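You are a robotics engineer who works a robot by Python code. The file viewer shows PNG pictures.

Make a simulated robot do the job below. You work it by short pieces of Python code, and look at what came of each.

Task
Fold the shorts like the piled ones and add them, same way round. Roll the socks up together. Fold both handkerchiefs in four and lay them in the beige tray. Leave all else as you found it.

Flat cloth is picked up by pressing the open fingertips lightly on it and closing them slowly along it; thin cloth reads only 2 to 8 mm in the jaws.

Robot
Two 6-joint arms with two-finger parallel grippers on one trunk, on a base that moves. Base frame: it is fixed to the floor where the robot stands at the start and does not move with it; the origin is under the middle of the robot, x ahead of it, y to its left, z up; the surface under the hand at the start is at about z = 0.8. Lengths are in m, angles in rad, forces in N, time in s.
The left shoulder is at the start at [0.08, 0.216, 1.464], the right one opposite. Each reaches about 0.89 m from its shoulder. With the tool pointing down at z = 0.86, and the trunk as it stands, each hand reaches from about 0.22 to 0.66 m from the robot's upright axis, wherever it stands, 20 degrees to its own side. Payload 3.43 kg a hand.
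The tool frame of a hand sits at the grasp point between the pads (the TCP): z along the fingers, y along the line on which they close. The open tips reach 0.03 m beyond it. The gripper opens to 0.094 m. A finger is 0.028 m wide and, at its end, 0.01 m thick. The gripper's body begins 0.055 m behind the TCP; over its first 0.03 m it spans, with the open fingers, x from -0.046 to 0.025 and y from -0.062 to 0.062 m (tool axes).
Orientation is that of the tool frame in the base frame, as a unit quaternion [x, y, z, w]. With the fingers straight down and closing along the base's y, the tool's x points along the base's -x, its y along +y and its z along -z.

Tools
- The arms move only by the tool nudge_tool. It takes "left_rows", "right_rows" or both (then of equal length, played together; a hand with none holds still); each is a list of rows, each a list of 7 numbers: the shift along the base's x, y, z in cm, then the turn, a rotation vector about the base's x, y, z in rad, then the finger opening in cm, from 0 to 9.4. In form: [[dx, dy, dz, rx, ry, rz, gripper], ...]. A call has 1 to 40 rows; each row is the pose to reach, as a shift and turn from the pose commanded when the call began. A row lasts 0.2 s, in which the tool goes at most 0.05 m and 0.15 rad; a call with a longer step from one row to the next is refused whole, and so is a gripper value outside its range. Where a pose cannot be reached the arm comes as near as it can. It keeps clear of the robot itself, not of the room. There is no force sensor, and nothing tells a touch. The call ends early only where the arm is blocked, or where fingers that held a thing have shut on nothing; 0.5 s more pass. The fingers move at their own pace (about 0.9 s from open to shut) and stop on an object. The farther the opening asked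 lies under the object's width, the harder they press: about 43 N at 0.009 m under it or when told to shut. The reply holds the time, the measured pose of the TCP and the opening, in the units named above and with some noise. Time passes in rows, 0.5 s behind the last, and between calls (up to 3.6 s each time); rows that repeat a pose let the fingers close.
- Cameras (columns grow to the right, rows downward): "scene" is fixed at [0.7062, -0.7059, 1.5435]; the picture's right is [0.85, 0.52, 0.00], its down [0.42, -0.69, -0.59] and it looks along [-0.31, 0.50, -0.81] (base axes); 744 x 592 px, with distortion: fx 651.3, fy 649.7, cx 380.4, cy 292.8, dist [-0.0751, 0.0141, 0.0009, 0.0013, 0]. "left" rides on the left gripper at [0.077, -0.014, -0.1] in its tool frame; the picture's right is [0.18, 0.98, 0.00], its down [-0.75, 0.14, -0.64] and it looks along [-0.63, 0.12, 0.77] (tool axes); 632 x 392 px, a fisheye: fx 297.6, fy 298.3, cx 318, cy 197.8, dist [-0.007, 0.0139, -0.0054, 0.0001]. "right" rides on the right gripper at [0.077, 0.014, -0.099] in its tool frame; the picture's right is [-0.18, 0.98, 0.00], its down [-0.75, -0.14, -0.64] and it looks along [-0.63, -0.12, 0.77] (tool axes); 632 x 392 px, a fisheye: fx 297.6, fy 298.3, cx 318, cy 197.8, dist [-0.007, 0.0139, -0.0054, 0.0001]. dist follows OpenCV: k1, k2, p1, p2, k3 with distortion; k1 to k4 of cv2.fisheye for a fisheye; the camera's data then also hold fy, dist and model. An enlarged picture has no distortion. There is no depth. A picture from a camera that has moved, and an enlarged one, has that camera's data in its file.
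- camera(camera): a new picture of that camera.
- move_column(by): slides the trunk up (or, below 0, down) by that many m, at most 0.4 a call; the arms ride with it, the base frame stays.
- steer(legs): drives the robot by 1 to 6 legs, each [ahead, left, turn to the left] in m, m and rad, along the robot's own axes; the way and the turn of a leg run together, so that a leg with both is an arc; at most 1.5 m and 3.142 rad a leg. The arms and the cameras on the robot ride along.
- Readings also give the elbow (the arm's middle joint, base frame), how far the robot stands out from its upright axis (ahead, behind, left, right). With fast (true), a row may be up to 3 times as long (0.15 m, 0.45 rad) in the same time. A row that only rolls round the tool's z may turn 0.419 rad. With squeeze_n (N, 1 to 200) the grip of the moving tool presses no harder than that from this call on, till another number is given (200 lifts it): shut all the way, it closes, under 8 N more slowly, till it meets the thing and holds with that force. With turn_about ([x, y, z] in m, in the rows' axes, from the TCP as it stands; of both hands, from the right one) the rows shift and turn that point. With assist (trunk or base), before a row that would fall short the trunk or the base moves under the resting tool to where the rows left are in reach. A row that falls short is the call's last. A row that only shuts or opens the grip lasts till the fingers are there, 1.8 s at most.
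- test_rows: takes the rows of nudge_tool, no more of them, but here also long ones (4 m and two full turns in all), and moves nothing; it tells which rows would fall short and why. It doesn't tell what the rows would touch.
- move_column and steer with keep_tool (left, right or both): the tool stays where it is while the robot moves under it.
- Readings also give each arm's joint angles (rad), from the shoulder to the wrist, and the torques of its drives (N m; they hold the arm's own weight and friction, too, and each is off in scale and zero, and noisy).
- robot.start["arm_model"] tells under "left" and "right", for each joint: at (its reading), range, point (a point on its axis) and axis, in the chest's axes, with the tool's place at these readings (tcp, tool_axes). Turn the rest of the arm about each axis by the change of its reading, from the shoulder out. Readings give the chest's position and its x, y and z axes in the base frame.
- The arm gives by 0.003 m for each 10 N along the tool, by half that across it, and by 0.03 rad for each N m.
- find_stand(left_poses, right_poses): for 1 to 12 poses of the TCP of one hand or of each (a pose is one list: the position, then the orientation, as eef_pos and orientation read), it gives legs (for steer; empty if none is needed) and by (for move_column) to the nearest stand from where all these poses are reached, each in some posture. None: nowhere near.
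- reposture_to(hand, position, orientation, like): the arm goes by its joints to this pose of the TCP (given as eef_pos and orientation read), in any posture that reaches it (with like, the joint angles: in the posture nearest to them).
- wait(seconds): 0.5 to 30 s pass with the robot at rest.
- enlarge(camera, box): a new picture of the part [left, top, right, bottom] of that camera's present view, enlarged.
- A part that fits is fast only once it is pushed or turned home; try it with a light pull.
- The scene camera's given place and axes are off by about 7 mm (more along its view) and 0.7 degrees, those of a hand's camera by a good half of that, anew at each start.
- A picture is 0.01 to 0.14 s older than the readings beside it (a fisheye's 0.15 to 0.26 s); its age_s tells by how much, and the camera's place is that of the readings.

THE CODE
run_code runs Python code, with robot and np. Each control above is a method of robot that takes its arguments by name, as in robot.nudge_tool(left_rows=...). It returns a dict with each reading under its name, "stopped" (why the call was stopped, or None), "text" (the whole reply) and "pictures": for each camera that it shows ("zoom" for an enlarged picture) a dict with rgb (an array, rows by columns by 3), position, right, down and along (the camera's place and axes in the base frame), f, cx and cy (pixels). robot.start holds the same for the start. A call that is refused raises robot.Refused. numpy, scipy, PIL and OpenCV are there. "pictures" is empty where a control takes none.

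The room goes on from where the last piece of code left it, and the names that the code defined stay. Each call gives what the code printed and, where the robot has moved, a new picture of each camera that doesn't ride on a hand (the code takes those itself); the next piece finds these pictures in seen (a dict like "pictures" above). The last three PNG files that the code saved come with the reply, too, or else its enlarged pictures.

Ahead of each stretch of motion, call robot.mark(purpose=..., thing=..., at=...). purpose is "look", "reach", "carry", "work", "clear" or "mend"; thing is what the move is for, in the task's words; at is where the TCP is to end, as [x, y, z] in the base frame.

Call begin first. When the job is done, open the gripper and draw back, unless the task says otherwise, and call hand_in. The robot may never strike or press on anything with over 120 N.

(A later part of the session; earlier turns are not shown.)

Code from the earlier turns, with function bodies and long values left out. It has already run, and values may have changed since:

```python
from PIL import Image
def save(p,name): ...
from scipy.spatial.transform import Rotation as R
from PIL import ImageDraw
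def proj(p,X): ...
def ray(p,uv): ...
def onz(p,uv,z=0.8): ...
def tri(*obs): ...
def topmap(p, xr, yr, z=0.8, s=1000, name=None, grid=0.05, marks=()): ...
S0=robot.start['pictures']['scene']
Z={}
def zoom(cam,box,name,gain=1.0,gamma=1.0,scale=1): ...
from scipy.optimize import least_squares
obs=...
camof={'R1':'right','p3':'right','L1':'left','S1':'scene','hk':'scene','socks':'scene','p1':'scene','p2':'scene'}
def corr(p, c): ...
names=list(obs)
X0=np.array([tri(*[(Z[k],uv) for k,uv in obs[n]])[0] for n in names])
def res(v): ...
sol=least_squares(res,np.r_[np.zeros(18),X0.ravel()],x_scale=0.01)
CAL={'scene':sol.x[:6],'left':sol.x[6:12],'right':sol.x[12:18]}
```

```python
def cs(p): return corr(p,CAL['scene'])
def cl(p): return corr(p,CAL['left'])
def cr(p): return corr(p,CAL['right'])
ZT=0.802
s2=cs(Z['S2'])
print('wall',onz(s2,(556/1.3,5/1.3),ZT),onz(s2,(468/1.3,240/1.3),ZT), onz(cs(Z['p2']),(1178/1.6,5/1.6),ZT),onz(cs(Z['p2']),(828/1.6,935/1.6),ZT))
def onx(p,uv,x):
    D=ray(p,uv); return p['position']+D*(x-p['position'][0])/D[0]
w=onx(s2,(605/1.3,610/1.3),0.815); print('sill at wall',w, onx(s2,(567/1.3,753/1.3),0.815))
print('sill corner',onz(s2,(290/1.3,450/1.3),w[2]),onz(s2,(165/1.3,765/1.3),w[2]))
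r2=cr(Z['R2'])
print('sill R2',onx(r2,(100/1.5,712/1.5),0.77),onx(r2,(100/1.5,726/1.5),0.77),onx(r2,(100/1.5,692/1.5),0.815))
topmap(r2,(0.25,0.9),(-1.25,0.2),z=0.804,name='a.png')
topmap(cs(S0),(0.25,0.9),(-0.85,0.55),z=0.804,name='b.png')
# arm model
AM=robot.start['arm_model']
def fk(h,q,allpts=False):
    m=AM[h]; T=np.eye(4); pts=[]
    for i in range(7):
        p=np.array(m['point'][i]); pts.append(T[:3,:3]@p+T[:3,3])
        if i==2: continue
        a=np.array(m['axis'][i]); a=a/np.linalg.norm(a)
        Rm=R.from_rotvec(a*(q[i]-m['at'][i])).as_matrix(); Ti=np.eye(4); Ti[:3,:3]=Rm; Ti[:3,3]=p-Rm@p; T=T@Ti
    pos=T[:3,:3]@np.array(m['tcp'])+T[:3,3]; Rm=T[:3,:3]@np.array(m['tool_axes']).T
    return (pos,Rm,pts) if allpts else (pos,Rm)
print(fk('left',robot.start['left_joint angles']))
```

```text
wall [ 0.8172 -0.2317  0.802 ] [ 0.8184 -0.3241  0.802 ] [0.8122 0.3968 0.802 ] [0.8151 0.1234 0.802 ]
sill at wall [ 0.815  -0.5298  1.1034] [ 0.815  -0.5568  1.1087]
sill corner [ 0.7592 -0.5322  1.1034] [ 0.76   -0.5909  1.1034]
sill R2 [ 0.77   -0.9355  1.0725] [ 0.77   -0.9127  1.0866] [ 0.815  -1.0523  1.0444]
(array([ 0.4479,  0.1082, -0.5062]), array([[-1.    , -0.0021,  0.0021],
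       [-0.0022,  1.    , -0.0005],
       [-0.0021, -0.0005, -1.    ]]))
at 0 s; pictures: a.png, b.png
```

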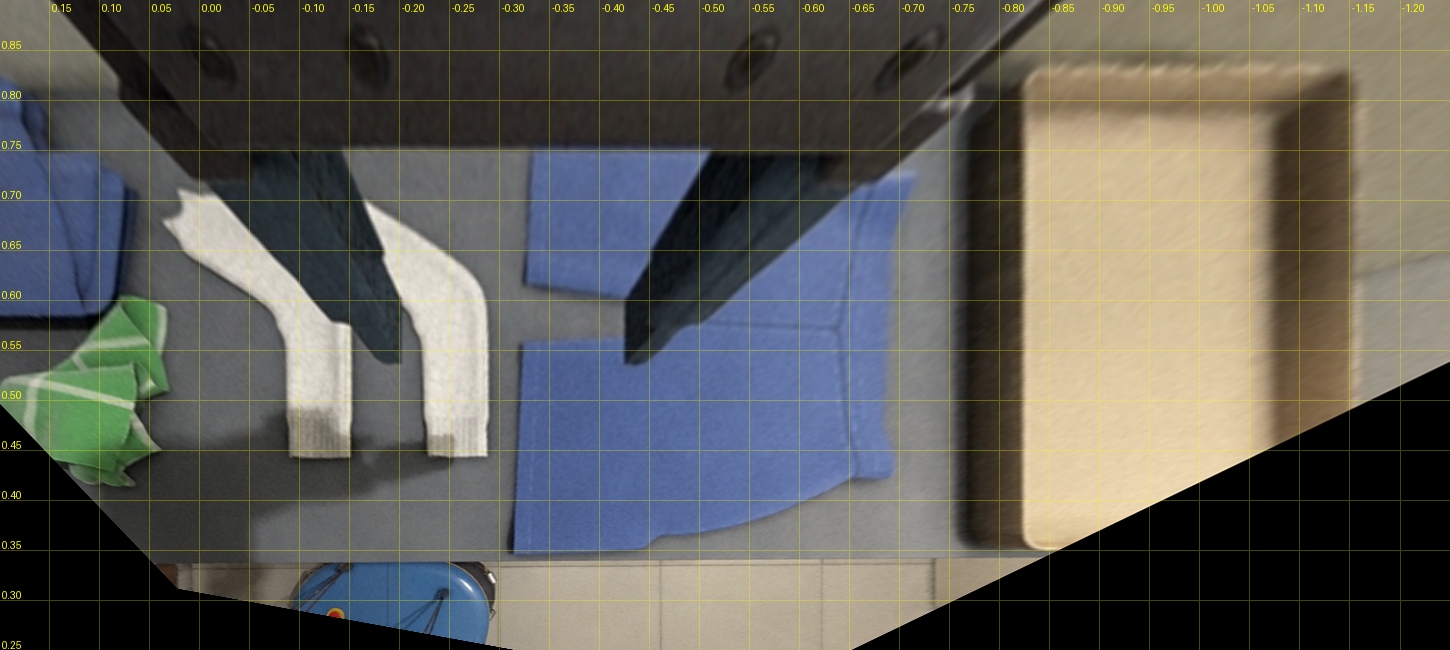

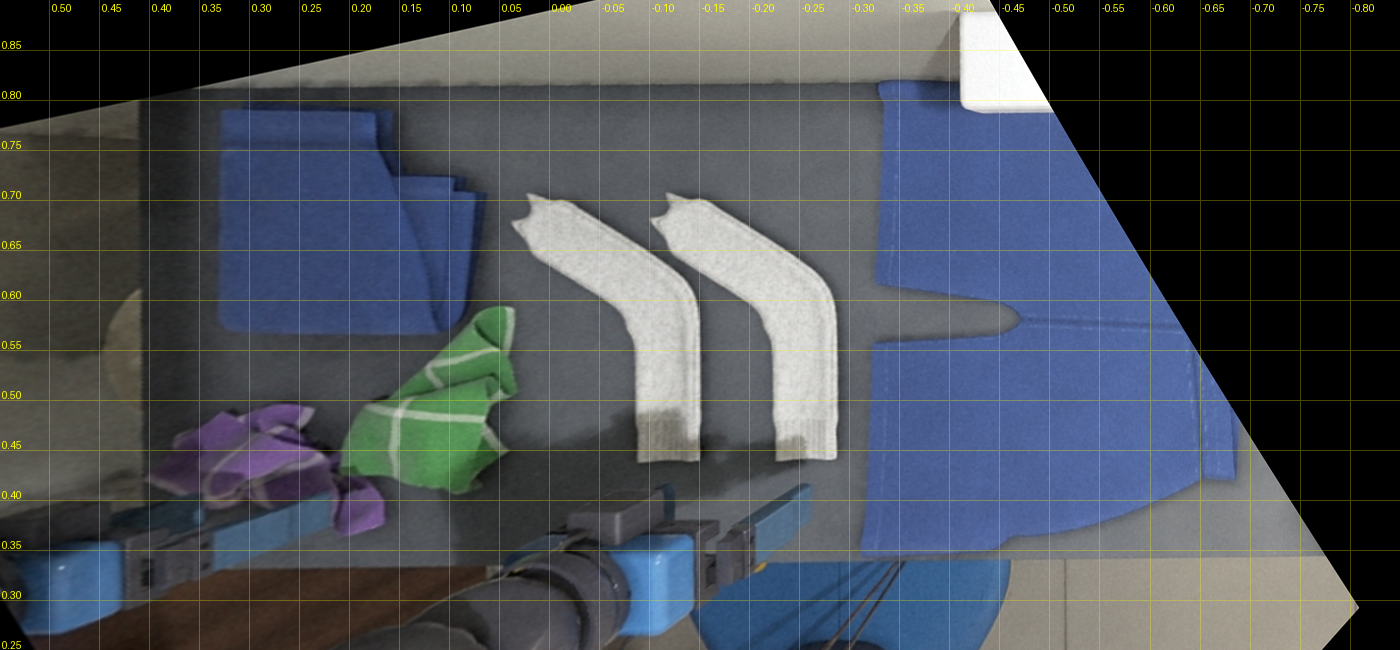

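```python
Z['S3']=zoom('scene',[200,280,340,420],'a.png',1.5,0.9,scale=1.3)
Z['S4']=zoom('scene',[140,480,320,592],'b.png',1.5,0.9,scale=1.3)
Z['S5']=zoom('scene',[360,350,520,490],'c.png',1.5,0.9,scale=1.3)
```

```text
at 0 s; pictures: a.png, b.png, c.png
```

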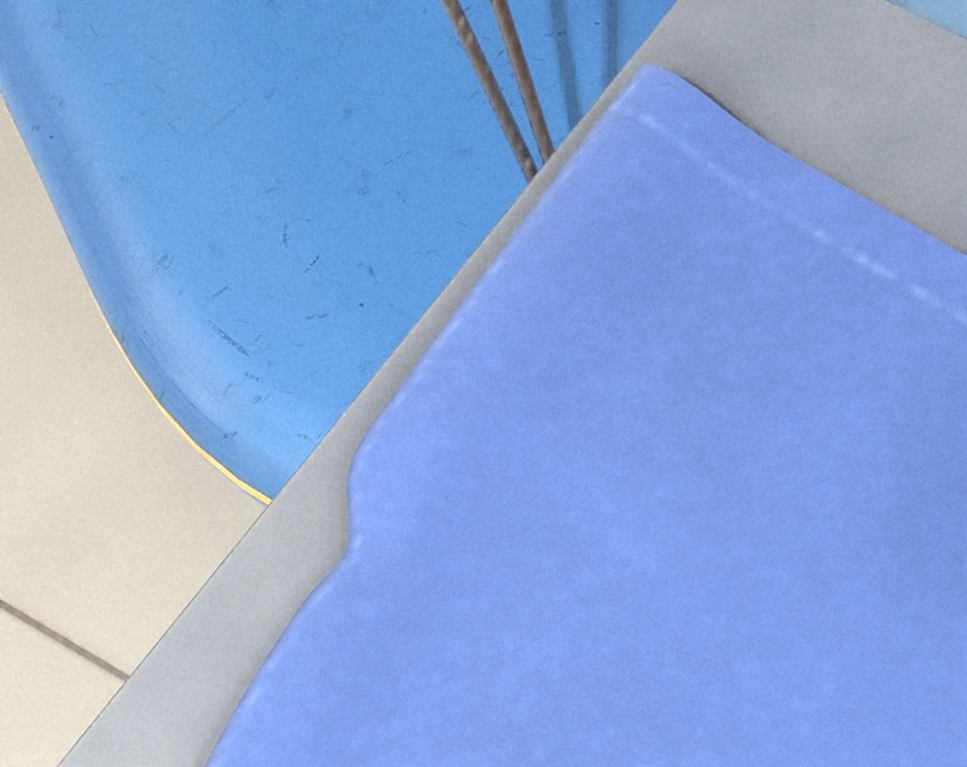

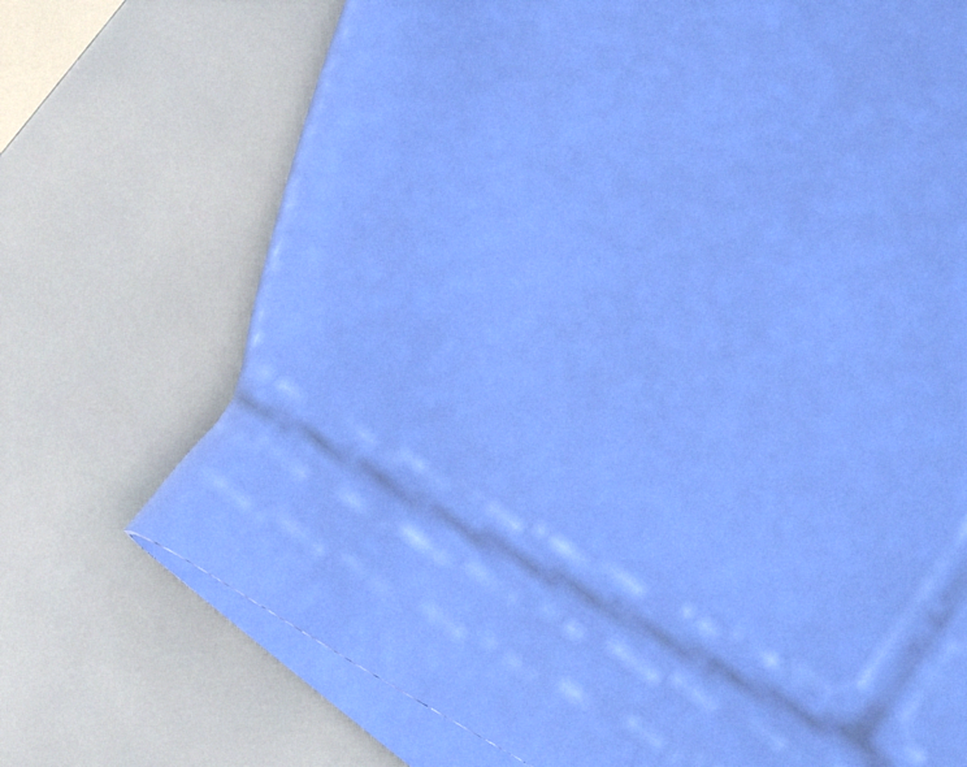

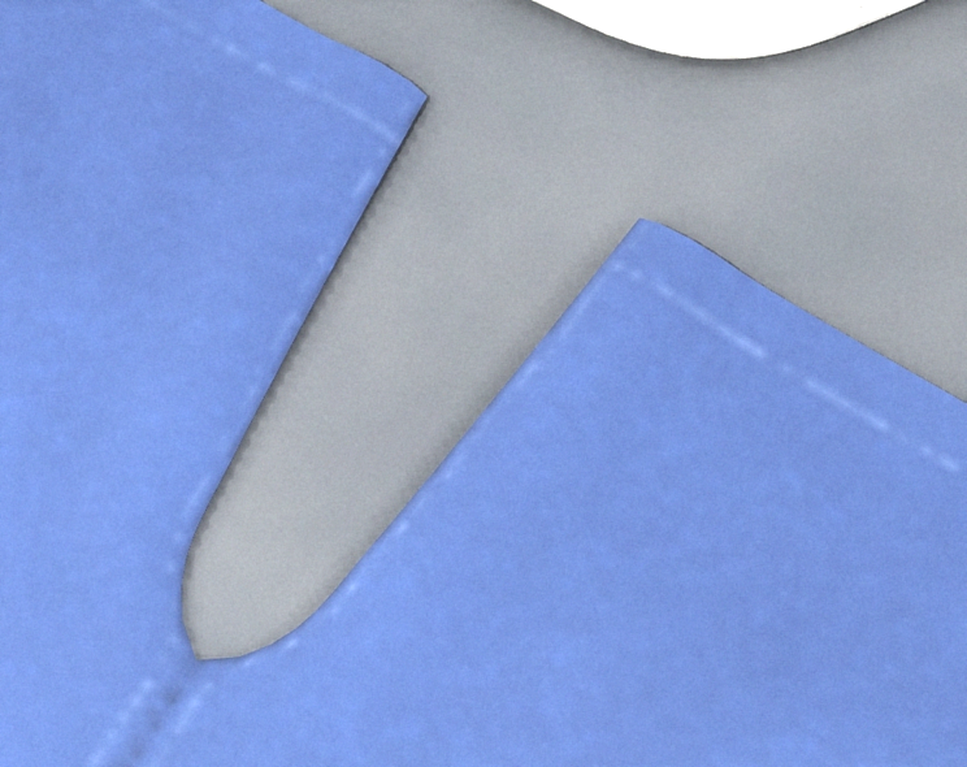

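```python
Z['L3']=zoom('left',[0,100,70,270],'a.png',1.0,1.2,scale=1.5)
Z['R3']=zoom('right',[270,10,420,160],'b.png',1.3,0.9,scale=1.5)
Z['R4']=zoom('right',[30,80,170,280],'c.png',1.3,0.9,scale=1.5)
```

```text
at 0 s; pictures: a.png, b.png, c.png
```

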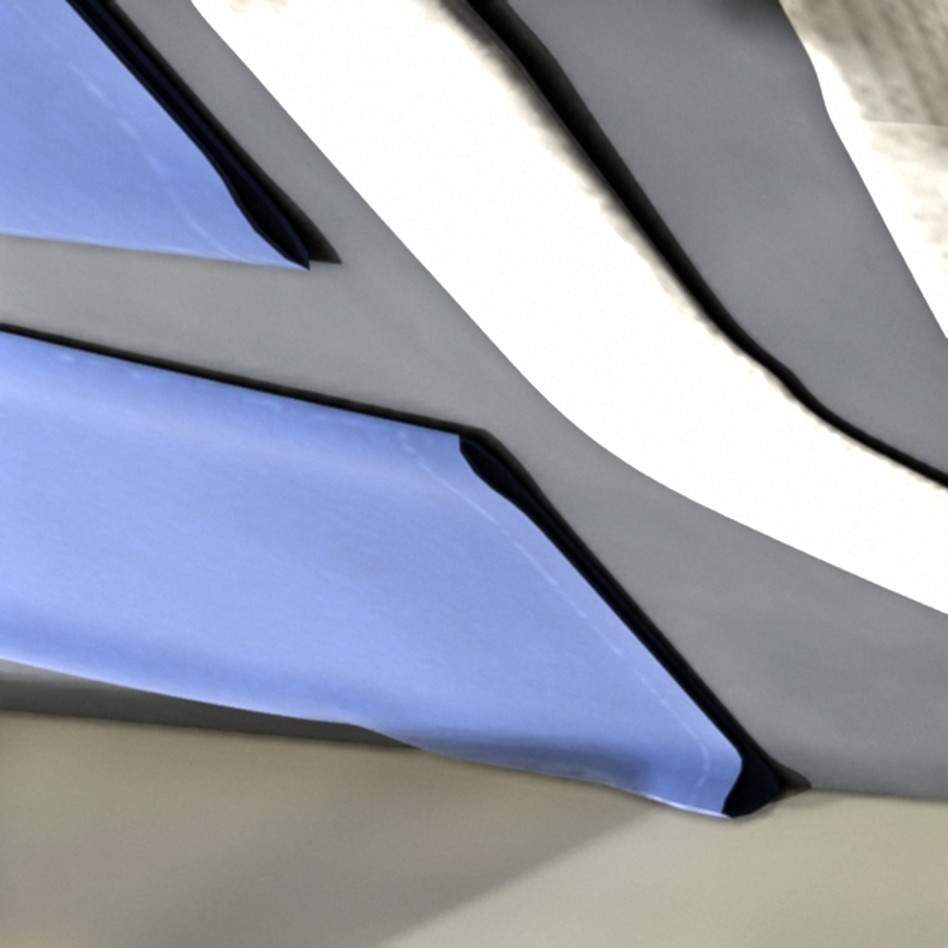

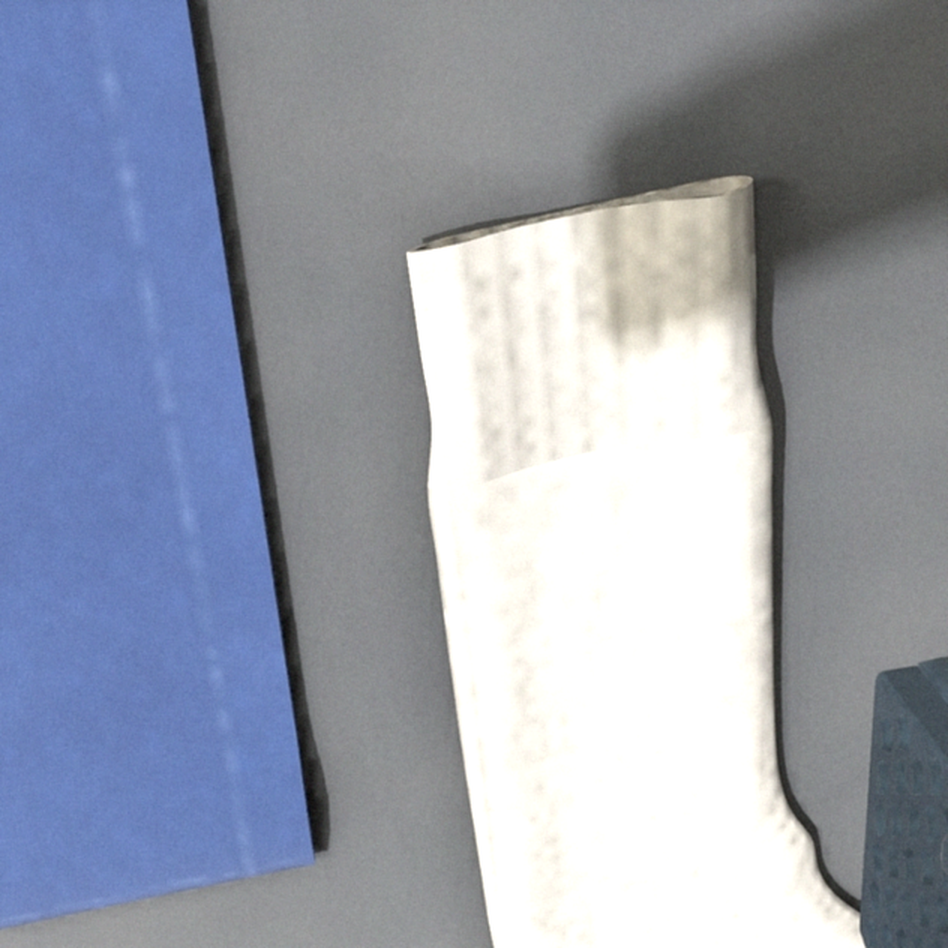

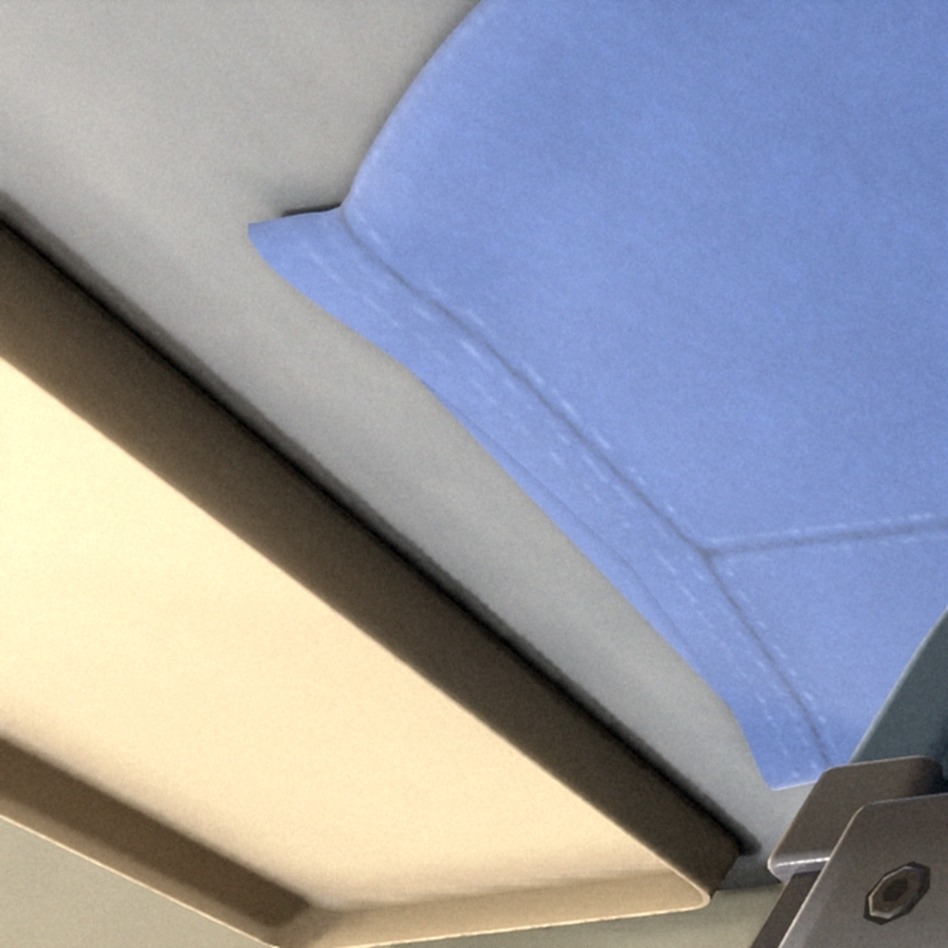

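```python
Z['G']=zoom('scene',[270,10,470,300],'a.png',1.2,0.9,scale=1.7)
g=cs(Z['G']); I=Image.open('a.png'); d=ImageDraw.Draw(I)
pr=np.array(robot.start['right_eef_pos']); Rr=R.from_quat(robot.start['right_orientation'])
def box(lo,hi,col):
    C=np.array([[x,y,z] for x in(lo[0],hi[0]) for y in(lo[1],hi[1]) for z in(lo[2],hi[2])])
    U=proj(g,pr+Rr.apply(C))*1.7
    for i in range(8):
        for j in(1,2,4):
            if not i&j: d.line([tuple(U[i]),tuple(U[i|j])],fill=col)
box((-.014,-.057,-.03),(.014,-.047,.03),'red')
box((-.046,-.062,-.085),(.025,.062,-.055),'yellow')
box((-.055,-.03,-.13),(-.02,.03,-.07),'lime')
for q in[(0.077,0.014,-0.099),(0,0,-.205)]:
    u=proj(g,pr+Rr.apply(q))*1.7; d.ellipse([u[0]-5,u[1]-5,u[0]+5,u[1]+5],outline='red')
I.save('a.png')
for z in (0.05,0.15,0.22):
    print(z,[onz(cl(Z['L1']),uv,z) for uv in[(560,250),(420,205),(355,120),(325,10)]])
```

```text
0.05 [array([0.207 , 0.1541, 0.05  ]), array([ 0.1983, -0.2167,  0.05  ]), array([ 0.1027, -0.3489,  0.05  ]), array([-0.0104, -0.376 ,  0.05  ])]
0.15 [array([0.2233, 0.1481, 0.15  ]), array([ 0.2154, -0.1858,  0.15  ]), array([ 0.1294, -0.3049,  0.15  ]), array([ 0.0275, -0.3293,  0.15  ])]
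0.22 [array([0.2347, 0.1439, 0.22  ]), array([ 0.2274, -0.1642,  0.22  ]), array([ 0.148 , -0.2741,  0.22  ]), array([ 0.054 , -0.2966,  0.22  ])]
at 0 s; pictures: a.png
```

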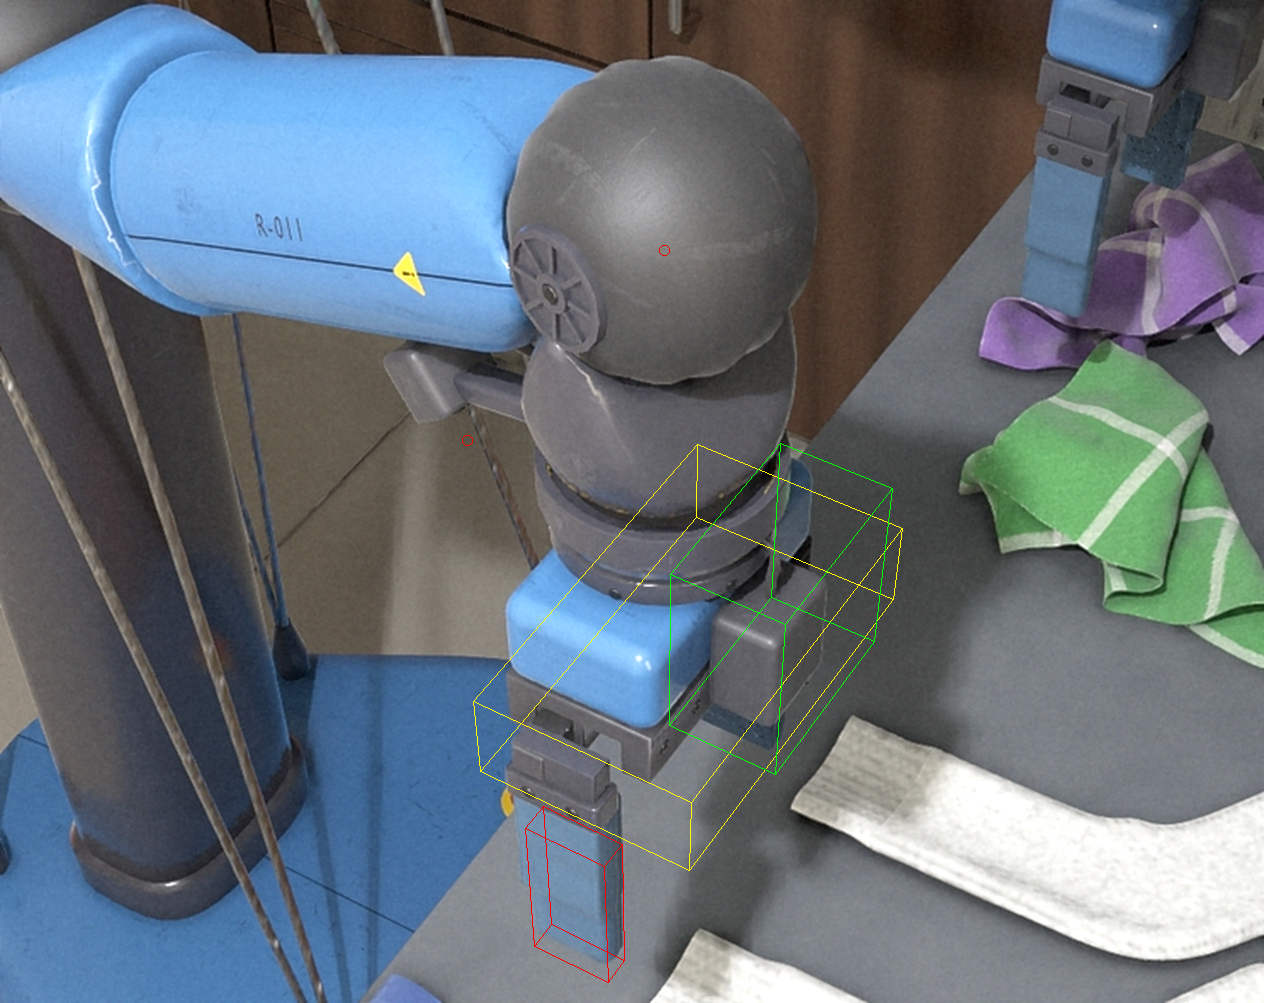

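```python
from scipy.interpolate import PchipInterpolator
from scipy.spatial.transform import Slerp
HS=('left','right'); D2R=np.pi/180
R0=R.from_quat([0,1,0,0])
def ori(yaw=0,tilt=0,az=0):
    # yaw about the vertical, then the fingers lean by tilt toward azimuth az (degrees)
    ax=np.array([np.sin(az*D2R),-np.cos(az*D2R),0])
    return R.from_rotvec(ax*tilt*D2R)*R.from_euler('z',yaw*D2R)*R0
def K(tip,rot,g):
    return (np.array(tip,float)-0.03*rot.apply([0,0,1]),rot,float(g))
def low(rot,g=0):
    M=rot.as_matrix(); return 0.014*abs(M[2,0])+(g/200+0.01)*abs(M[2,1])
ST=dict(robot.start); CMD={}
def sync(hs=HS):
    for h in hs:
        g=CMD[h][2] if h in CMD else 9.4
        CMD[h]=(np.array(ST[h+'_eef_pos']),R.from_quat(ST[h+'_orientation']),g)
sync()
def tip(h,meas=True):
    if meas: return np.array(ST[h+'_eef_pos'])+0.03*R.from_quat(ST[h+'_orientation']).apply([0,0,1])
    return CMD[h][0]+0.03*CMD[h][1].apply([0,0,1])
def upd(r):
    ST.update({k:v for k,v in r.items() if k!='pictures'})
    if r.get('stopped'): print('STOPPED:',r['stopped'])
    return r
def show():
    for h in HS:
        e=(R.from_quat(ST[h+'_orientation'])*CMD[h][1].inv()).magnitude()
        print(h,'tip',tip(h),'err mm',np.round((tip(h)-tip(h,False))*1000,1),'rot %.3f'%e,'open',ST[h+'_opening'],'q',ST[h+'_joint angles'],'tau',ST[h+'_joint torques'])
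    print('t',ST['time_s'],'base',ST['robot x, y, heading'],'chest',ST['chest position'])
def plan(keys,v=0.04,w=0.13,start=None,ease=True,gs=2.5):
    # keys: {hand:[K,...]}; v, w: most per row (v may be a list, one per stretch)
    start=start or CMD
    hs=list(keys); n=len(keys[hs[0]]); vs=v if hasattr(v,'__len__') else [v]*n
    A={h:[start[h]]+list(keys[h]) for h in hs}
    T=[0]
    for i in range(n):
        d=max(max(np.linalg.norm(A[h][i+1][0]-A[h][i][0])/vs[i],(A[h][i+1][1]*A[h][i][1].inv()).magnitude()/w,abs(A[h][i+1][2]-A[h][i][2])/gs) for h in hs)
        T.append(T[-1]+max(d,0.3))
    T=np.array(T); N=max(1,int(np.ceil(T[-1]*(1.08 if ease else 1)-1e-6)))
    while True:
        s=np.arange(1,N+1)/N
        if ease and N>3:
            wt=np.ones(N); wt[0]=wt[-1]=0.55; s=np.cumsum(wt)/wt.sum()
        t=np.minimum(s*T[-1],T[-1]); out={}; ok=True
        for h in hs:
            tp=np.array([a[0]+0.03*a[1].apply([0,0,1]) for a in A[h]])
            pp=PchipInterpolator(T,tp)(t) if n>1 else tp[0]+np.outer(t/T[-1],tp[1]-tp[0])
            rr=Slerp(T,R.concatenate([a[1] for a in A[h]]))(t); gg=np.interp(t,T,[a[2] for a in A[h]])
            out[h]=[(pp[i]-0.03*rr[i].apply([0,0,1]),rr[i],float(gg[i])) for i in range(N)]
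            B=[start[h]]+out[h]
            for a,b in zip(B,B[1:]):
                if np.linalg.norm(a[0]-b[0])>0.049 or (b[1]*a[1].inv()).magnitude()>0.147: ok=False
        if ok: return out
        N+=1
def torows(h,L):
    p0,r0,_=CMD[h]
    return [[*map(float,(p-p0)*100),*map(float,(r*r0.inv()).as_rotvec()),float(np.clip(g,0,9.4))] for p,r,g in L]
def play(path,**kw):
    hs=list(path); N=len(path[hs[0]]); i=0
    while i<N:
        j=min(N,i+40)
        for h in hs:
            for k in range(i,j):
                if (path[h][k][1]*CMD[h][1].inv()).magnitude()>3.0: j=min(j,k);break
        r=upd(robot.nudge_tool(**{h+'_rows':torows(h,path[h][i:j]) for h in hs},**kw))
        for h in hs: CMD[h]=path[h][j-1]
        if r.get('stopped'):
            print(r['text'][:600]); return False
        i=j
    return True
def go(left=None,right=None,v=0.04,w=0.13,gs=2.5,ease=True,**kw):
    keys={h:k for h,k in(('left',left),('right',right)) if k is not None}
    return play(plan(keys,v,w,gs=gs,ease=ease),**kw)
def chest(base=None,cz=None):
    b=ST['robot x, y, heading'] if base is None else base
    return np.array([b[0],b[1],ST['chest position'][2] if cz is None else cz]),R.from_euler('z',b[2]).as_matrix()
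IDX=[0,1,3,4,5,6]
def ik(h,pos,rot,q0,ch):
    c,C=ch; p=C.T@(pos-c); M=C.T@rot.as_matrix(); rg=np.array(AM[h]['range'])[IDX]
    def f(x):
        q=np.zeros(7);q[IDX]=x; a,b=fk(h,q)
        return np.r_[a-p,0.2*R.from_matrix(b@M.T).as_rotvec()]
    x0=np.clip(np.array(q0)[IDX],rg[:,0]+1e-3,rg[:,1]-1e-3)
    s=least_squares(f,x0,bounds=(rg[:,0],rg[:,1]),xtol=1e-5,ftol=1e-6,max_nfev=40)
    q=np.zeros(7);q[IDX]=s.x; return q,np.linalg.norm(s.fun)
def spheres(h,q,ch,g=5):
    c,C=ch; p,M,pts=fk(h,q,True); S=[]
    for t in np.linspace(0,1,10): S.append((*(pts[3]*(1-t)+pts[5]*t),0.058-0.015*t))
    loc=[(0,0,-.16,.043),(0,0,-.125,.04),(0,.035,-.08,.032),(0,-.035,-.08,.032),(0,0,-.08,.032),(-.028,0,-.085,.024),(.085,.014*(1 if h=='right' else -1),-.11,.024),(.055,0,-.12,.015)]
    for z in(-.04,-.015,.005,.02):
        for sg in(1,-1): loc.append((0,sg*(g/200+.005),z,.012))
    for l in loc: S.append((*(p+M@np.array(l[:3])),l[3]))
    S=np.array(S); S[:,:3]=S[:,:3]@C.T+c; return S
def check(path,base=None,cz=None,q0=None,every=1,verbose=True):
    ch=chest(base,cz); q={h:np.array((q0 or {}).get(h,ST[h+'_joint angles'])) for h in HS}
    N=len(next(iter(path.values())))
    for i in sorted(set(list(range(0,N,every))+[N-1])):
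        line='%2d'%i; S={}
        for h in HS:
            if h in path:
                q[h],e=ik(h,*path[h][i][:2],q[h],ch); S[h]=s=spheres(h,q[h],ch,path[h][i][2])
                sill=np.sqrt(np.maximum(0,0.757-s[:,0])**2+np.maximum(0,s[:,1]+0.53)**2+np.maximum(0,np.maximum(1.04-s[:,2],s[:,2]-1.11))**2)-s[:,3]
                b=s[:18]; ov=b[b[:,0]+b[:,3]>0.337]
                line+=' | %s %s e%.3f wall%.3f sill%.2f tab%.3f'%(h[0],np.array2string(q[h][IDX],precision=2,floatmode='fixed',sign=' '),e,(0.815-s[:,0]-s[:,3]).min(),sill.min(),(ov[:,2]-ov[:,3]-ZT).min() if len(ov) else 9)
            else: S[h]=spheres(h,q[h],ch)
        a,b=S['left'],S['right']
        line+=' | gap %.3f'%(np.linalg.norm(a[:,None,:3]-b[None,:,:3],axis=2)-a[:,None,3]-b[None,:,3]).min()
        if verbose: print(line)
    return q
def arc(p0,p1,hgt,r0,r1,g,n=6,zend=None):
    p0=np.array(p0,float);p1=np.array(p1,float); sl=Slerp([0,1],R.concatenate([r0,r1])); out=[]
    for i in range(1,n+1):
        a=np.pi*i/n; s=(1-np.cos(a))/2; p=p0+(p1-p0)*s; p[2]+=hgt*np.sin(a)
        out.append(K(p,sl(i/n),g))
    return out
st={'left':K((0.782,-0.39,0.805),ori(0,15),0),'right':K((0.706,-0.655,0.803),ori(0,8),0)}
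pa=plan({'left':arc((0.782,-0.39,0.805),(0.385,-0.37,0.83),0.16,ori(0,15),ori(0,60),0),'right':arc((0.706,-0.655,0.803),(0.435,-0.64,0.83),0.11,ori(0,8),ori(0,55),0)},start=st,v=0.03)
check(pa,base=(0,-0.52,0),cz=1.36,every=2)
```

```text
0 | l [-0.13  1.00  0.22 -0.05 -0.87  0.16] e0.022 wall0.039 sill0.11 tab0.100 | r [-0.14  0.79  0.63 -0.02 -1.26  0.14] e0.000 wall0.078 sill0.05 tab0.089 | gap 0.139
 2 | l [-0.14  0.79  0.78 -0.05 -1.20  0.15] e0.000 wall0.046 sill0.10 tab0.145 | r [-0.15  0.61  1.06 -0.04 -1.42  0.15] e0.000 wall0.101 sill0.07 tab0.125 | gap 0.140
 4 | l [-0.15  0.60  1.24 -0.07 -1.39  0.15] e0.000 wall0.080 sill0.10 tab0.183 | r [-0.16  0.49  1.35 -0.05 -1.50  0.16] e0.000 wall0.134 sill0.08 tab0.153 | gap 0.140
 6 | l [-0.17  0.44  1.59 -0.08 -1.50  0.15] e0.000 wall0.128 sill0.14 tab0.201 | r [-0.18  0.36  1.61 -0.07 -1.55  0.17] e0.000 wall0.171 sill0.12 tab0.173 | gap 0.139
 8 | l [-0.19  0.28  1.87 -0.10 -1.56  0.15] e0.000 wall0.181 sill0.19 tab0.213 | r [-0.21  0.23  1.81 -0.10 -1.56  0.18] e0.000 wall0.207 sill0.16 tab0.179 | gap 0.138
10 | l [-0.21  0.11  2.09 -0.13 -1.54  0.17] e0.000 wall0.237 sill0.23 tab0.208 | r [-0.24  0.10  1.98 -0.13 -1.53  0.21] e0.000 wall0.246 sill0.21 tab0.173 | gap 0.139
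12 | l [-0.25 -0.09  2.26 -0.17 -1.44  0.21] e0.000 wall0.294 sill0.28 tab0.190 | r [-0.29 -0.05  2.10 -0.17 -1.44  0.26] e0.000 wall0.285 sill0.25 tab0.158 | gap 0.139
14 | l [-0.32 -0.31  2.35 -0.24 -1.26  0.29] e0.000 wall0.346 sill0.33 tab0.196 | r [-0.35 -0.20  2.18 -0.24 -1.30  0.33] e0.000 wall0.320 sill0.29 tab0.137 | gap 0.140
16 | l [-0.41 -0.52  2.33 -0.38 -0.99  0.48] e0.000 wall0.391 sill0.38 tab0.154 | r [-0.42 -0.34  2.18 -0.34 -1.10  0.46] e0.000 wall0.352 sill0.33 tab0.133 | gap 0.142
18 | l [-0.50 -0.62  2.18 -0.63 -0.75  0.79] e0.000 wall0.416 sill0.42 tab0.135 | r [-0.49 -0.43  2.09 -0.49 -0.90  0.64] e0.000 wall0.369 sill0.35 tab0.095 | gap 0.143
20 | l [-0.57 -0.63  2.00 -0.93 -0.63  1.14] e0.000 wall0.427 sill0.45 tab9.000 | r [-0.53 -0.46  1.97 -0.66 -0.74  0.84] e0.000 wall0.376 sill0.38 tab0.059 | gap 0.144
at 0 s; pictures: none, as the robot has not moved
```

```python
Z['R5']=zoom('right',[0,0,632,200],'b.png')
topmap(cr(Z['R2']),(-0.6,0.5),(-1.6,0.4),z=0.0,s=500,name='a.png',grid=0.1)
st={'left':K((0.784,-0.39,0.805),ori(0,17),0),'right':K((0.706,-0.655,0.803),ori(0,8),0)}
pa=plan({'left':arc((0.784,-0.39,0.805),(0.385,-0.37,0.83),0.16,ori(0,17),ori(0,58),0),'right':arc((0.706,-0.655,0.803),(0.435,-0.64,0.83),0.11,ori(0,8),ori(0,55),0)},start=st,v=0.03)
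check({h:[st[h]]+pa[h] for h in HS},base=(0.03,-0.52,0),cz=1.27,every=2)
```

```text
0 | l [-0.14  0.83  0.78 -0.04 -1.32  0.14] e0.000 wall0.014 sill0.10 tab0.076 | r [-0.14  0.66  1.12 -0.02 -1.64  0.14] e0.000 wall0.073 sill0.04 tab0.078 | gap 0.140
 2 | l [-0.15  0.74  1.09 -0.05 -1.47  0.14] e0.000 wall0.031 sill0.11 tab0.120 | r [-0.15  0.60  1.32 -0.03 -1.71  0.14] e0.000 wall0.089 sill0.06 tab0.108 | gap 0.140
 4 | l [-0.15  0.64  1.39 -0.06 -1.61  0.14] e0.000 wall0.058 sill0.09 tab0.142 | r [-0.16  0.52  1.54 -0.05 -1.77  0.14] e0.000 wall0.116 sill0.07 tab0.115 | gap 0.140
 6 | l [-0.17  0.53  1.70 -0.08 -1.74  0.13] e0.000 wall0.102 sill0.12 tab0.117 | r [-0.18  0.43  1.77 -0.07 -1.83  0.15] e0.000 wall0.154 sill0.10 tab0.097 | gap 0.139
 8 | l [-0.19  0.42  1.96 -0.10 -1.82  0.13] e0.000 wall0.152 sill0.16 tab0.094 | r [-0.21  0.34  1.97 -0.09 -1.86  0.16] e0.000 wall0.188 sill0.14 tab0.102 | gap 0.139
10 | l [-0.21  0.29  2.21 -0.13 -1.87  0.13] e0.000 wall0.208 sill0.21 tab0.129 | r [-0.24  0.23  2.15 -0.13 -1.86  0.17] e0.000 wall0.226 sill0.19 tab0.138 | gap 0.138
12 | l [-0.25  0.12  2.41 -0.17 -1.84  0.15] e0.000 wall0.264 sill0.26 tab0.196 | r [-0.29  0.09  2.30 -0.17 -1.80  0.20] e0.000 wall0.265 sill0.23 tab0.166 | gap 0.139
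14 | l [-0.32 -0.09  2.57 -0.22 -1.73  0.19] e0.001 wall0.319 sill0.31 tab0.180 | r [-0.35 -0.06  2.41 -0.22 -1.70  0.25] e0.000 wall0.303 sill0.27 tab0.149 | gap 0.139
16 | l [-0.46 -0.35  2.57 -0.38 -1.44  0.37] e0.022 wall0.356 sill0.35 tab0.162 | r [-0.44 -0.25  2.47 -0.30 -1.52  0.34] e0.000 wall0.337 sill0.31 tab0.120 | gap 0.128
18 | l [-0.56 -0.61  2.57 -0.48 -1.16  0.57] e0.005 wall0.403 sill0.40 tab0.127 | r [-0.52 -0.41  2.45 -0.40 -1.29  0.49] e0.000 wall0.361 sill0.34 tab0.116 | gap 0.140
20 | l [-0.68 -0.73  2.42 -0.71 -0.95  0.88] e0.000 wall0.424 sill0.44 tab9.000 | r [-0.61 -0.52  2.35 -0.56 -1.06  0.69] e0.000 wall0.375 sill0.37 tab0.073 | gap 0.143
21 | l [-0.71 -0.74  2.36 -0.78 -0.90  0.98] e0.000 wall0.426 sill0.45 tab9.000 | r [-0.62 -0.54  2.30 -0.61 -1.00  0.75] e0.000 wall0.376 sill0.38 tab0.059 | gap 0.143
at 0 s; pictures: b.png, a.png
```

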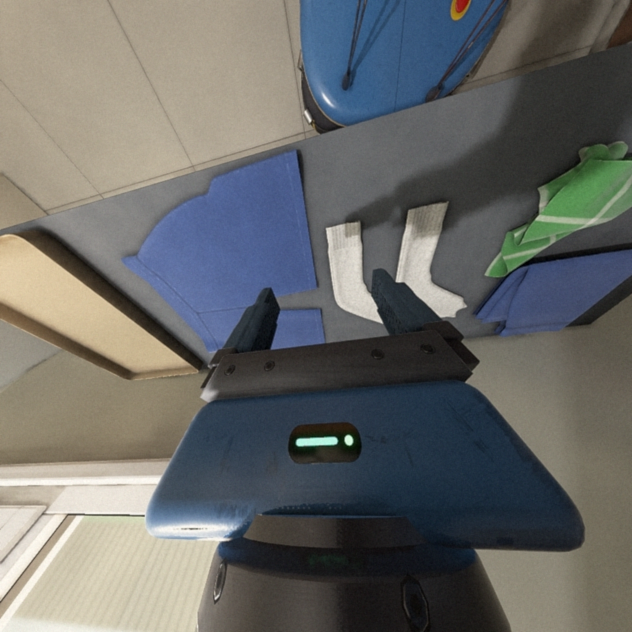

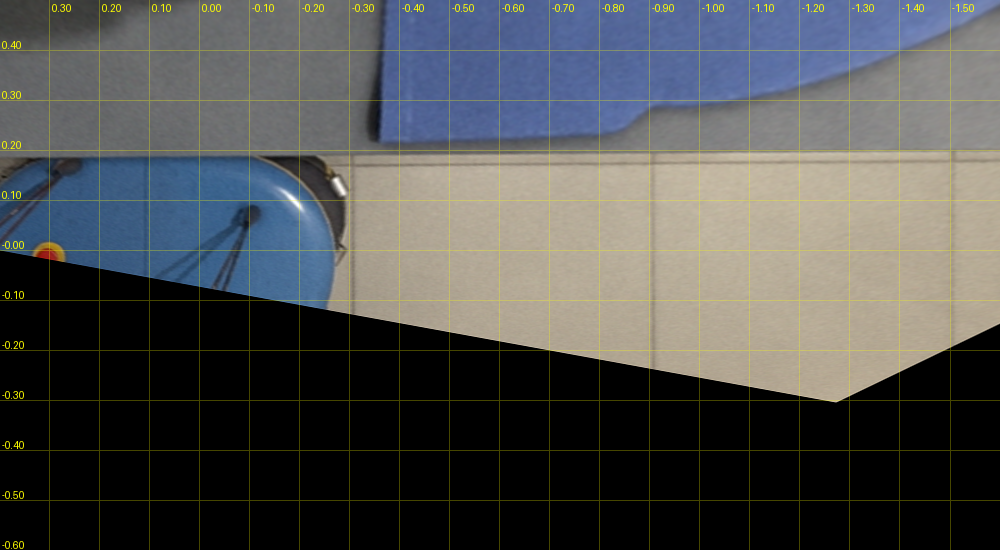

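```python
def mark(purpose,thing,at): robot.mark(purpose=purpose,thing=thing,at=[float(x) for x in at])
def drive_to(x,y,hd=0.0,**kw):
    b=ST['robot x, y, heading']; d=R.from_euler('z',-b[2]).apply([x-b[0],y-b[1],0])
    dh=hd-b[2]
    if abs(dh)>0.02:   # the leg is an arc: find the twist that ends at d
        V=np.array([[np.sin(dh),-(1-np.cos(dh))],[1-np.cos(dh),np.sin(dh)]])/dh; d[:2]=np.linalg.solve(V,d[:2])
    else: dh=0.0
    r=upd(robot.steer(legs=[[float(d[0]),float(d[1]),float(dh)]],**kw)); sync(); return r
def column(cz,**kw):
    r=upd(robot.move_column(by=float(cz-ST['chest position'][2]),**kw)); sync(); return r
def cam(h):
    r=robot.camera(camera=h); p=r['pictures'][h]; return corr(p,CAL[h])
def zc(h,box):
    return corr(robot.enlarge(camera=h,box=box)['pictures']['zoom'],CAL[h])
mark('reach','shorts',(0.775,-0.375,0.834))
r=drive_to(0.02,-0.52); print(r['text']); 
pre={'left':[K((0.665,-0.375,0.90),ori(0,18),5.0)],'right':[K((0.625,-0.665,0.90),ori(0,10),5.0)]}
pa=plan(pre); check(pa,every=3)
```

```text
time_s: 3.3
left_eef_pos: [0.469, -0.4163, 0.957]
left_orientation: [0.0, 1.0, 0.001, 0.0]
left_opening: 0.094
left_joint angles: [-0.284, 0.087, 0.0, 1.777, 0.0, -1.862, 0.286]
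left_joint torques: [-0.42, 9.79, 1.17, 8.61, 0.04, -0.08, 0.07]
left_elbow: [0.166, -0.326, 1.1059]
right_eef_pos: [0.4927, -0.8348, 0.9995]
right_orientation: [0.0, 1.0, 0.002, 0.0]
right_opening: 0.094
right_joint angles: [0.239, 0.168, 0.0, 1.813, 0.002, -1.981, -0.237]
right_joint torques: [-0.16, 9.24, -0.29, 4.55, -0.07, 0.04, -0.16]
right_elbow: [0.195, -0.761, 1.113]
trunk travel left (down, up): [-0.795, 0.045]
robot x, y, heading: [0.0193, -0.5234, 0.001]
stands out: [0.52, 0.34, 0.31, 0.38]
chest position: [0.0213, -0.5249, 1.4638]
chest axes: [[1.0, 0.0001, -0.0008], [-0.0001, 1.0, 0.0016], [0.0008, -0.0016, 1.0]]
 0 | l [-0.27  0.12  1.73 -0.01 -1.82  0.27] e0.000 wall0.280 sill0.25 tab0.200 | r [ 0.20  0.18  1.77  0.01 -1.94 -0.20] e0.000 wall0.260 sill0.20 tab0.239 | gap 0.276
 3 | l [-0.19  0.26  1.48 -0.04 -1.57  0.19] e0.000 wall0.201 sill0.19 tab0.185 | r [-0.00  0.26  1.55  0.00 -1.71  0.01] e0.000 wall0.205 sill0.15 tab0.204 | gap 0.210
 6 | l [-0.14  0.41  1.20 -0.04 -1.30  0.14] e0.000 wall0.135 sill0.15 tab0.171 | r [-0.15  0.39  1.27 -0.03 -1.48  0.15] e0.000 wall0.158 sill0.10 tab0.174 | gap 0.157
at 3 s; pictures: scene
```

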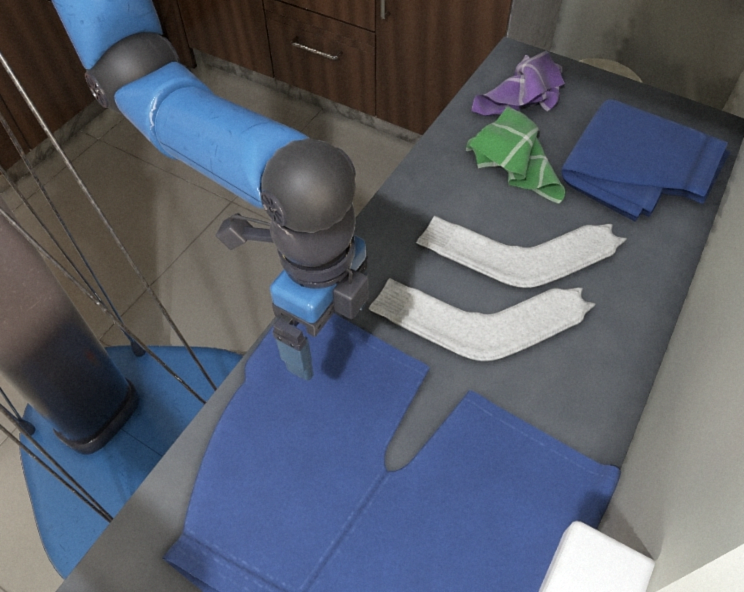

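```python
S1=cs(seen['scene']); print('cabinet foot',[onz(S1,uv,0) for uv in[(195,62),(300,100),(400,136)]],'left cab',[onz(S1,uv,0) for uv in[(5,195),(130,88)]])
TR=zc('right',[0,0,632,260]); SH0=zc('left',[0,0,632,260])
topmap(TR,(0.25,0.9),(-1.25,-0.3),z=0.804,name='a.png')
play(pa); column(1.29,keep_tool='both'); show()
pr_=cam('right'); pl_=cam('left')
topmap(pr_,(0.5,0.85),(-0.85,-0.5),z=0.805,s=2400,name='b.png',grid=0.025)
topmap(pl_,(0.5,0.85),(-0.55,-0.2),z=0.805,s=2400,name='c.png',grid=0.025)
```

```text
cabinet foot [array([-1.0514,  0.8171,  0.    ]), array([-0.5532,  0.8338,  0.    ]), array([-0.1353,  0.8519, -0.    ])] left cab [array([-1.1282, -0.0702,  0.    ]), array([-1.1609,  0.5641,  0.    ])]
left tip [ 0.6647 -0.3733  0.9011] err mm [0. 0. 0.] rot 0.000 open 0.0499 q [-0.133, 0.501, 0.0, 1.621, -0.037, -1.812, 0.117] tau [-1.09, 17.0, 1.33, 7.95, 0.0, 0.45, 0.18]
right tip [ 0.6243 -0.663   0.9011] err mm [0. 0. 0.] rot 0.000 open 0.0499 q [-0.155, 0.494, 0.0, 1.662, -0.031, -1.986, 0.14] tau [0.19, 13.87, -0.19, 4.22, -0.11, 0.49, -0.17]
t 8.5 base [0.0194, -0.5229, 0.001] chest [0.0206, -0.5222, 1.2901]
at 8 s; pictures: scene, a.png, b.png, c.png
```

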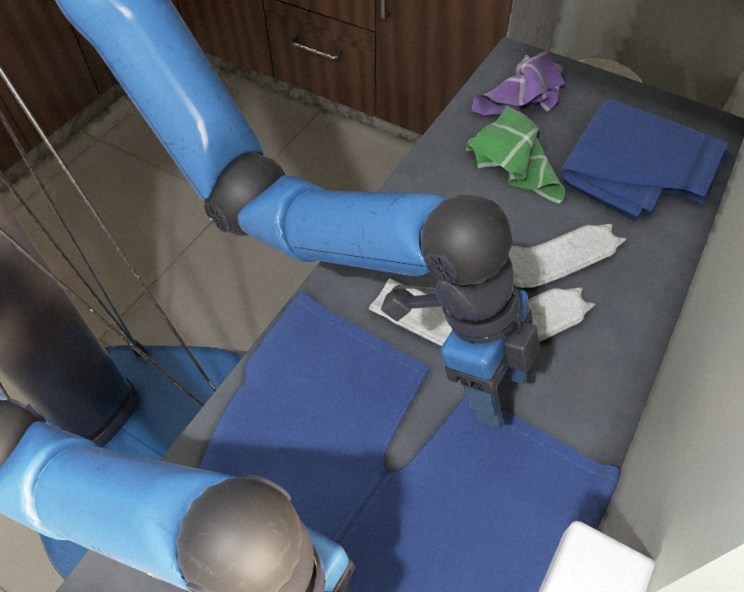

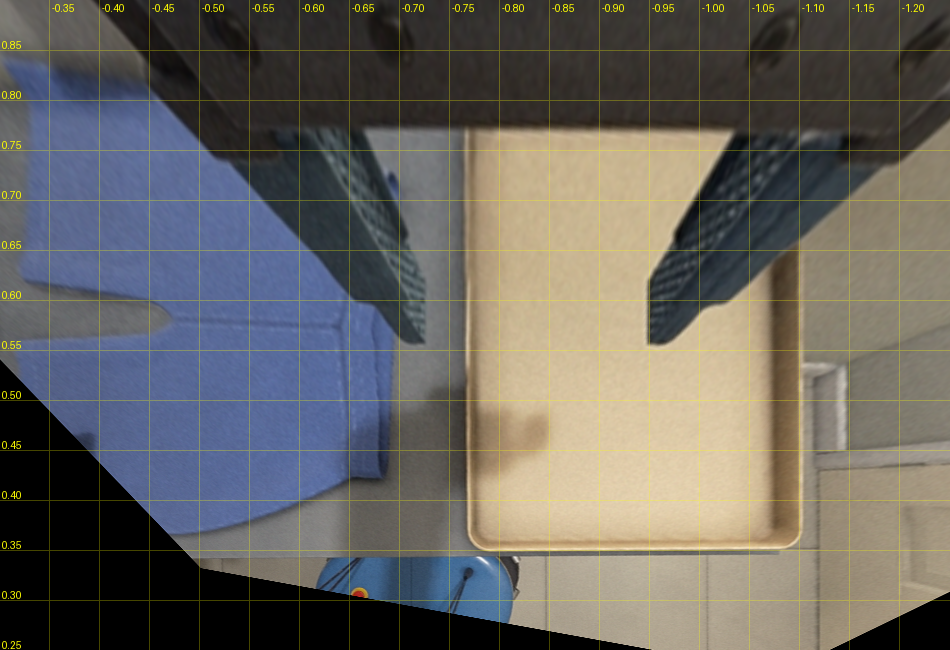

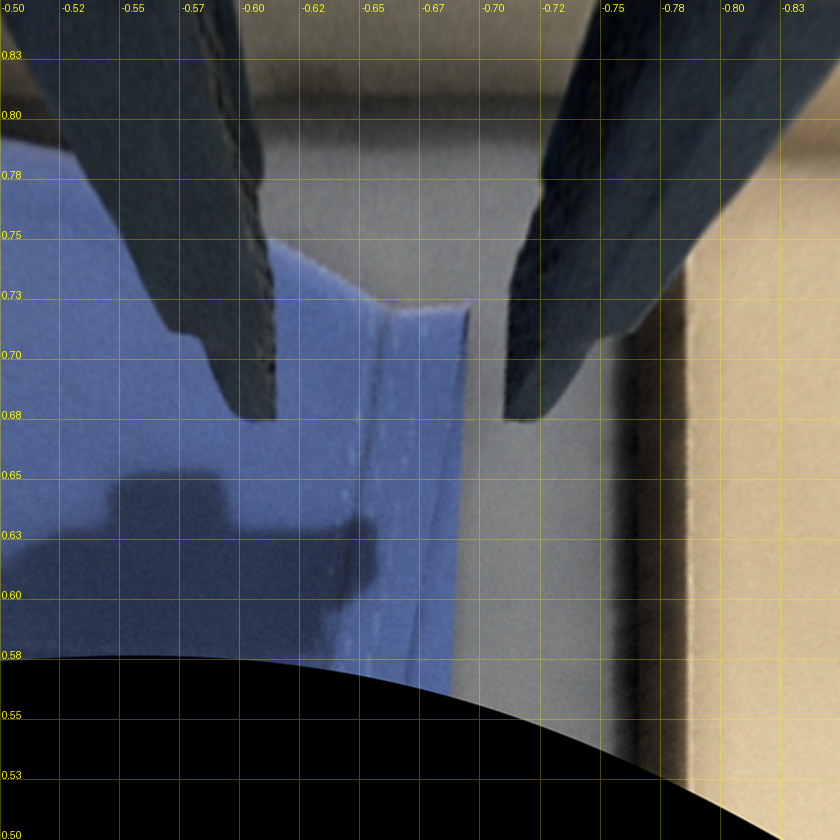

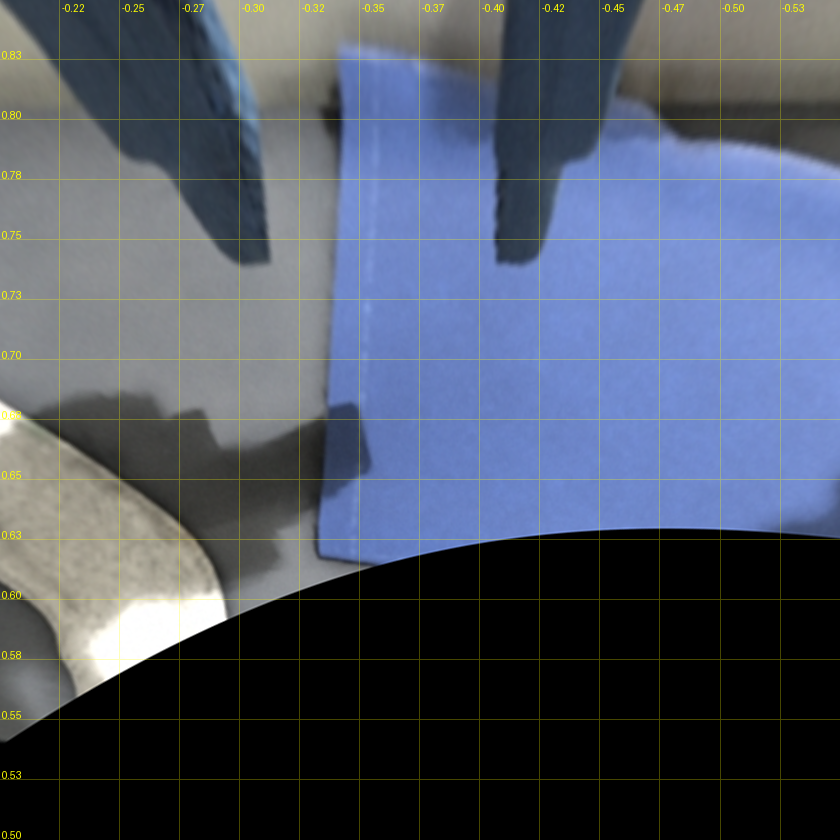

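```python
oL,oR=ori(0,18),ori(0,8)
def T(x,y,zl,rot,g): return K((x,y,zl+low(rot,g)),rot,g)   # zl: height of the lowest fingertip corner
mark('reach','shorts',K((0.778,-0.377,0.806),oL,5)[0])
go(left=[T(0.765,-0.377,0.84,oL,5),T(0.778,-0.377,0.812,oL,5)],right=[T(0.70,-0.658,0.84,oR,5),T(0.707,-0.658,0.812,oR,5)],v=[0.035,0.018]); show()
go(left=[T(0.778,-0.377,0.801,oL,5)],right=[T(0.707,-0.658,0.801,oR,5)],v=0.005); show()
def look(h,name,scale=2,box=None,gain=1.0,gamma=1.0):
    p=cam(h) if box is None else zc(h,box)
    im=(np.clip((p['rgb']/255.*gain)**gamma,0,1)*255).astype(np.uint8)
    I=Image.fromarray(im); I.resize((int(I.width*scale),int(I.height*scale)),Image.LANCZOS).save(name); return p
look('left','a.png',1.5);look('right','b.png',1.5)
```

```text
left tip [ 0.778  -0.3766  0.8161] err mm [-0.   0.4 -0.2] rot 0.004 open 0.0499 q [-0.115, 0.819, 0.0, 0.775, -0.038, -1.278, 0.12] tau [-0.93, 22.41, 0.84, 8.94, -0.02, 0.33, 0.12]
right tip [ 0.7073 -0.6585  0.8134] err mm [ 0.3 -0.5 -0.5] rot 0.008 open 0.0499 q [-0.14, 0.691, 0.0, 1.033, -0.024, -1.583, 0.138] tau [0.1, 16.89, -0.32, 4.96, -0.05, 0.26, -0.16]
t 10.1 base [0.0193, -0.5229, 0.001] chest [0.0205, -0.5223, 1.2901]
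left tip [ 0.7779 -0.377   0.8071] err mm [-0.1  0.   1.8] rot 0.006 open 0.0499 q [-0.117, 0.826, 0.0, 0.73, -0.04, -1.239, 0.122] tau [-1.04, 19.88, 1.38, 7.84, 0.06, 0.26, 0.15]
right tip [ 0.7069 -0.6582  0.8048] err mm [-0.1 -0.2  1.9] rot 0.005 open 0.0499 q [-0.138, 0.689, 0.0, 1.005, -0.021, -1.553, 0.138] tau [0.0, 15.49, -0.25, 3.5, 0.23, 0.25, -0.17]
t 11.2 base [0.0193, -0.5229, 0.001] chest [0.0195, -0.5222, 1.2902]
at 11 s; pictures: scene, a.png, b.png
```

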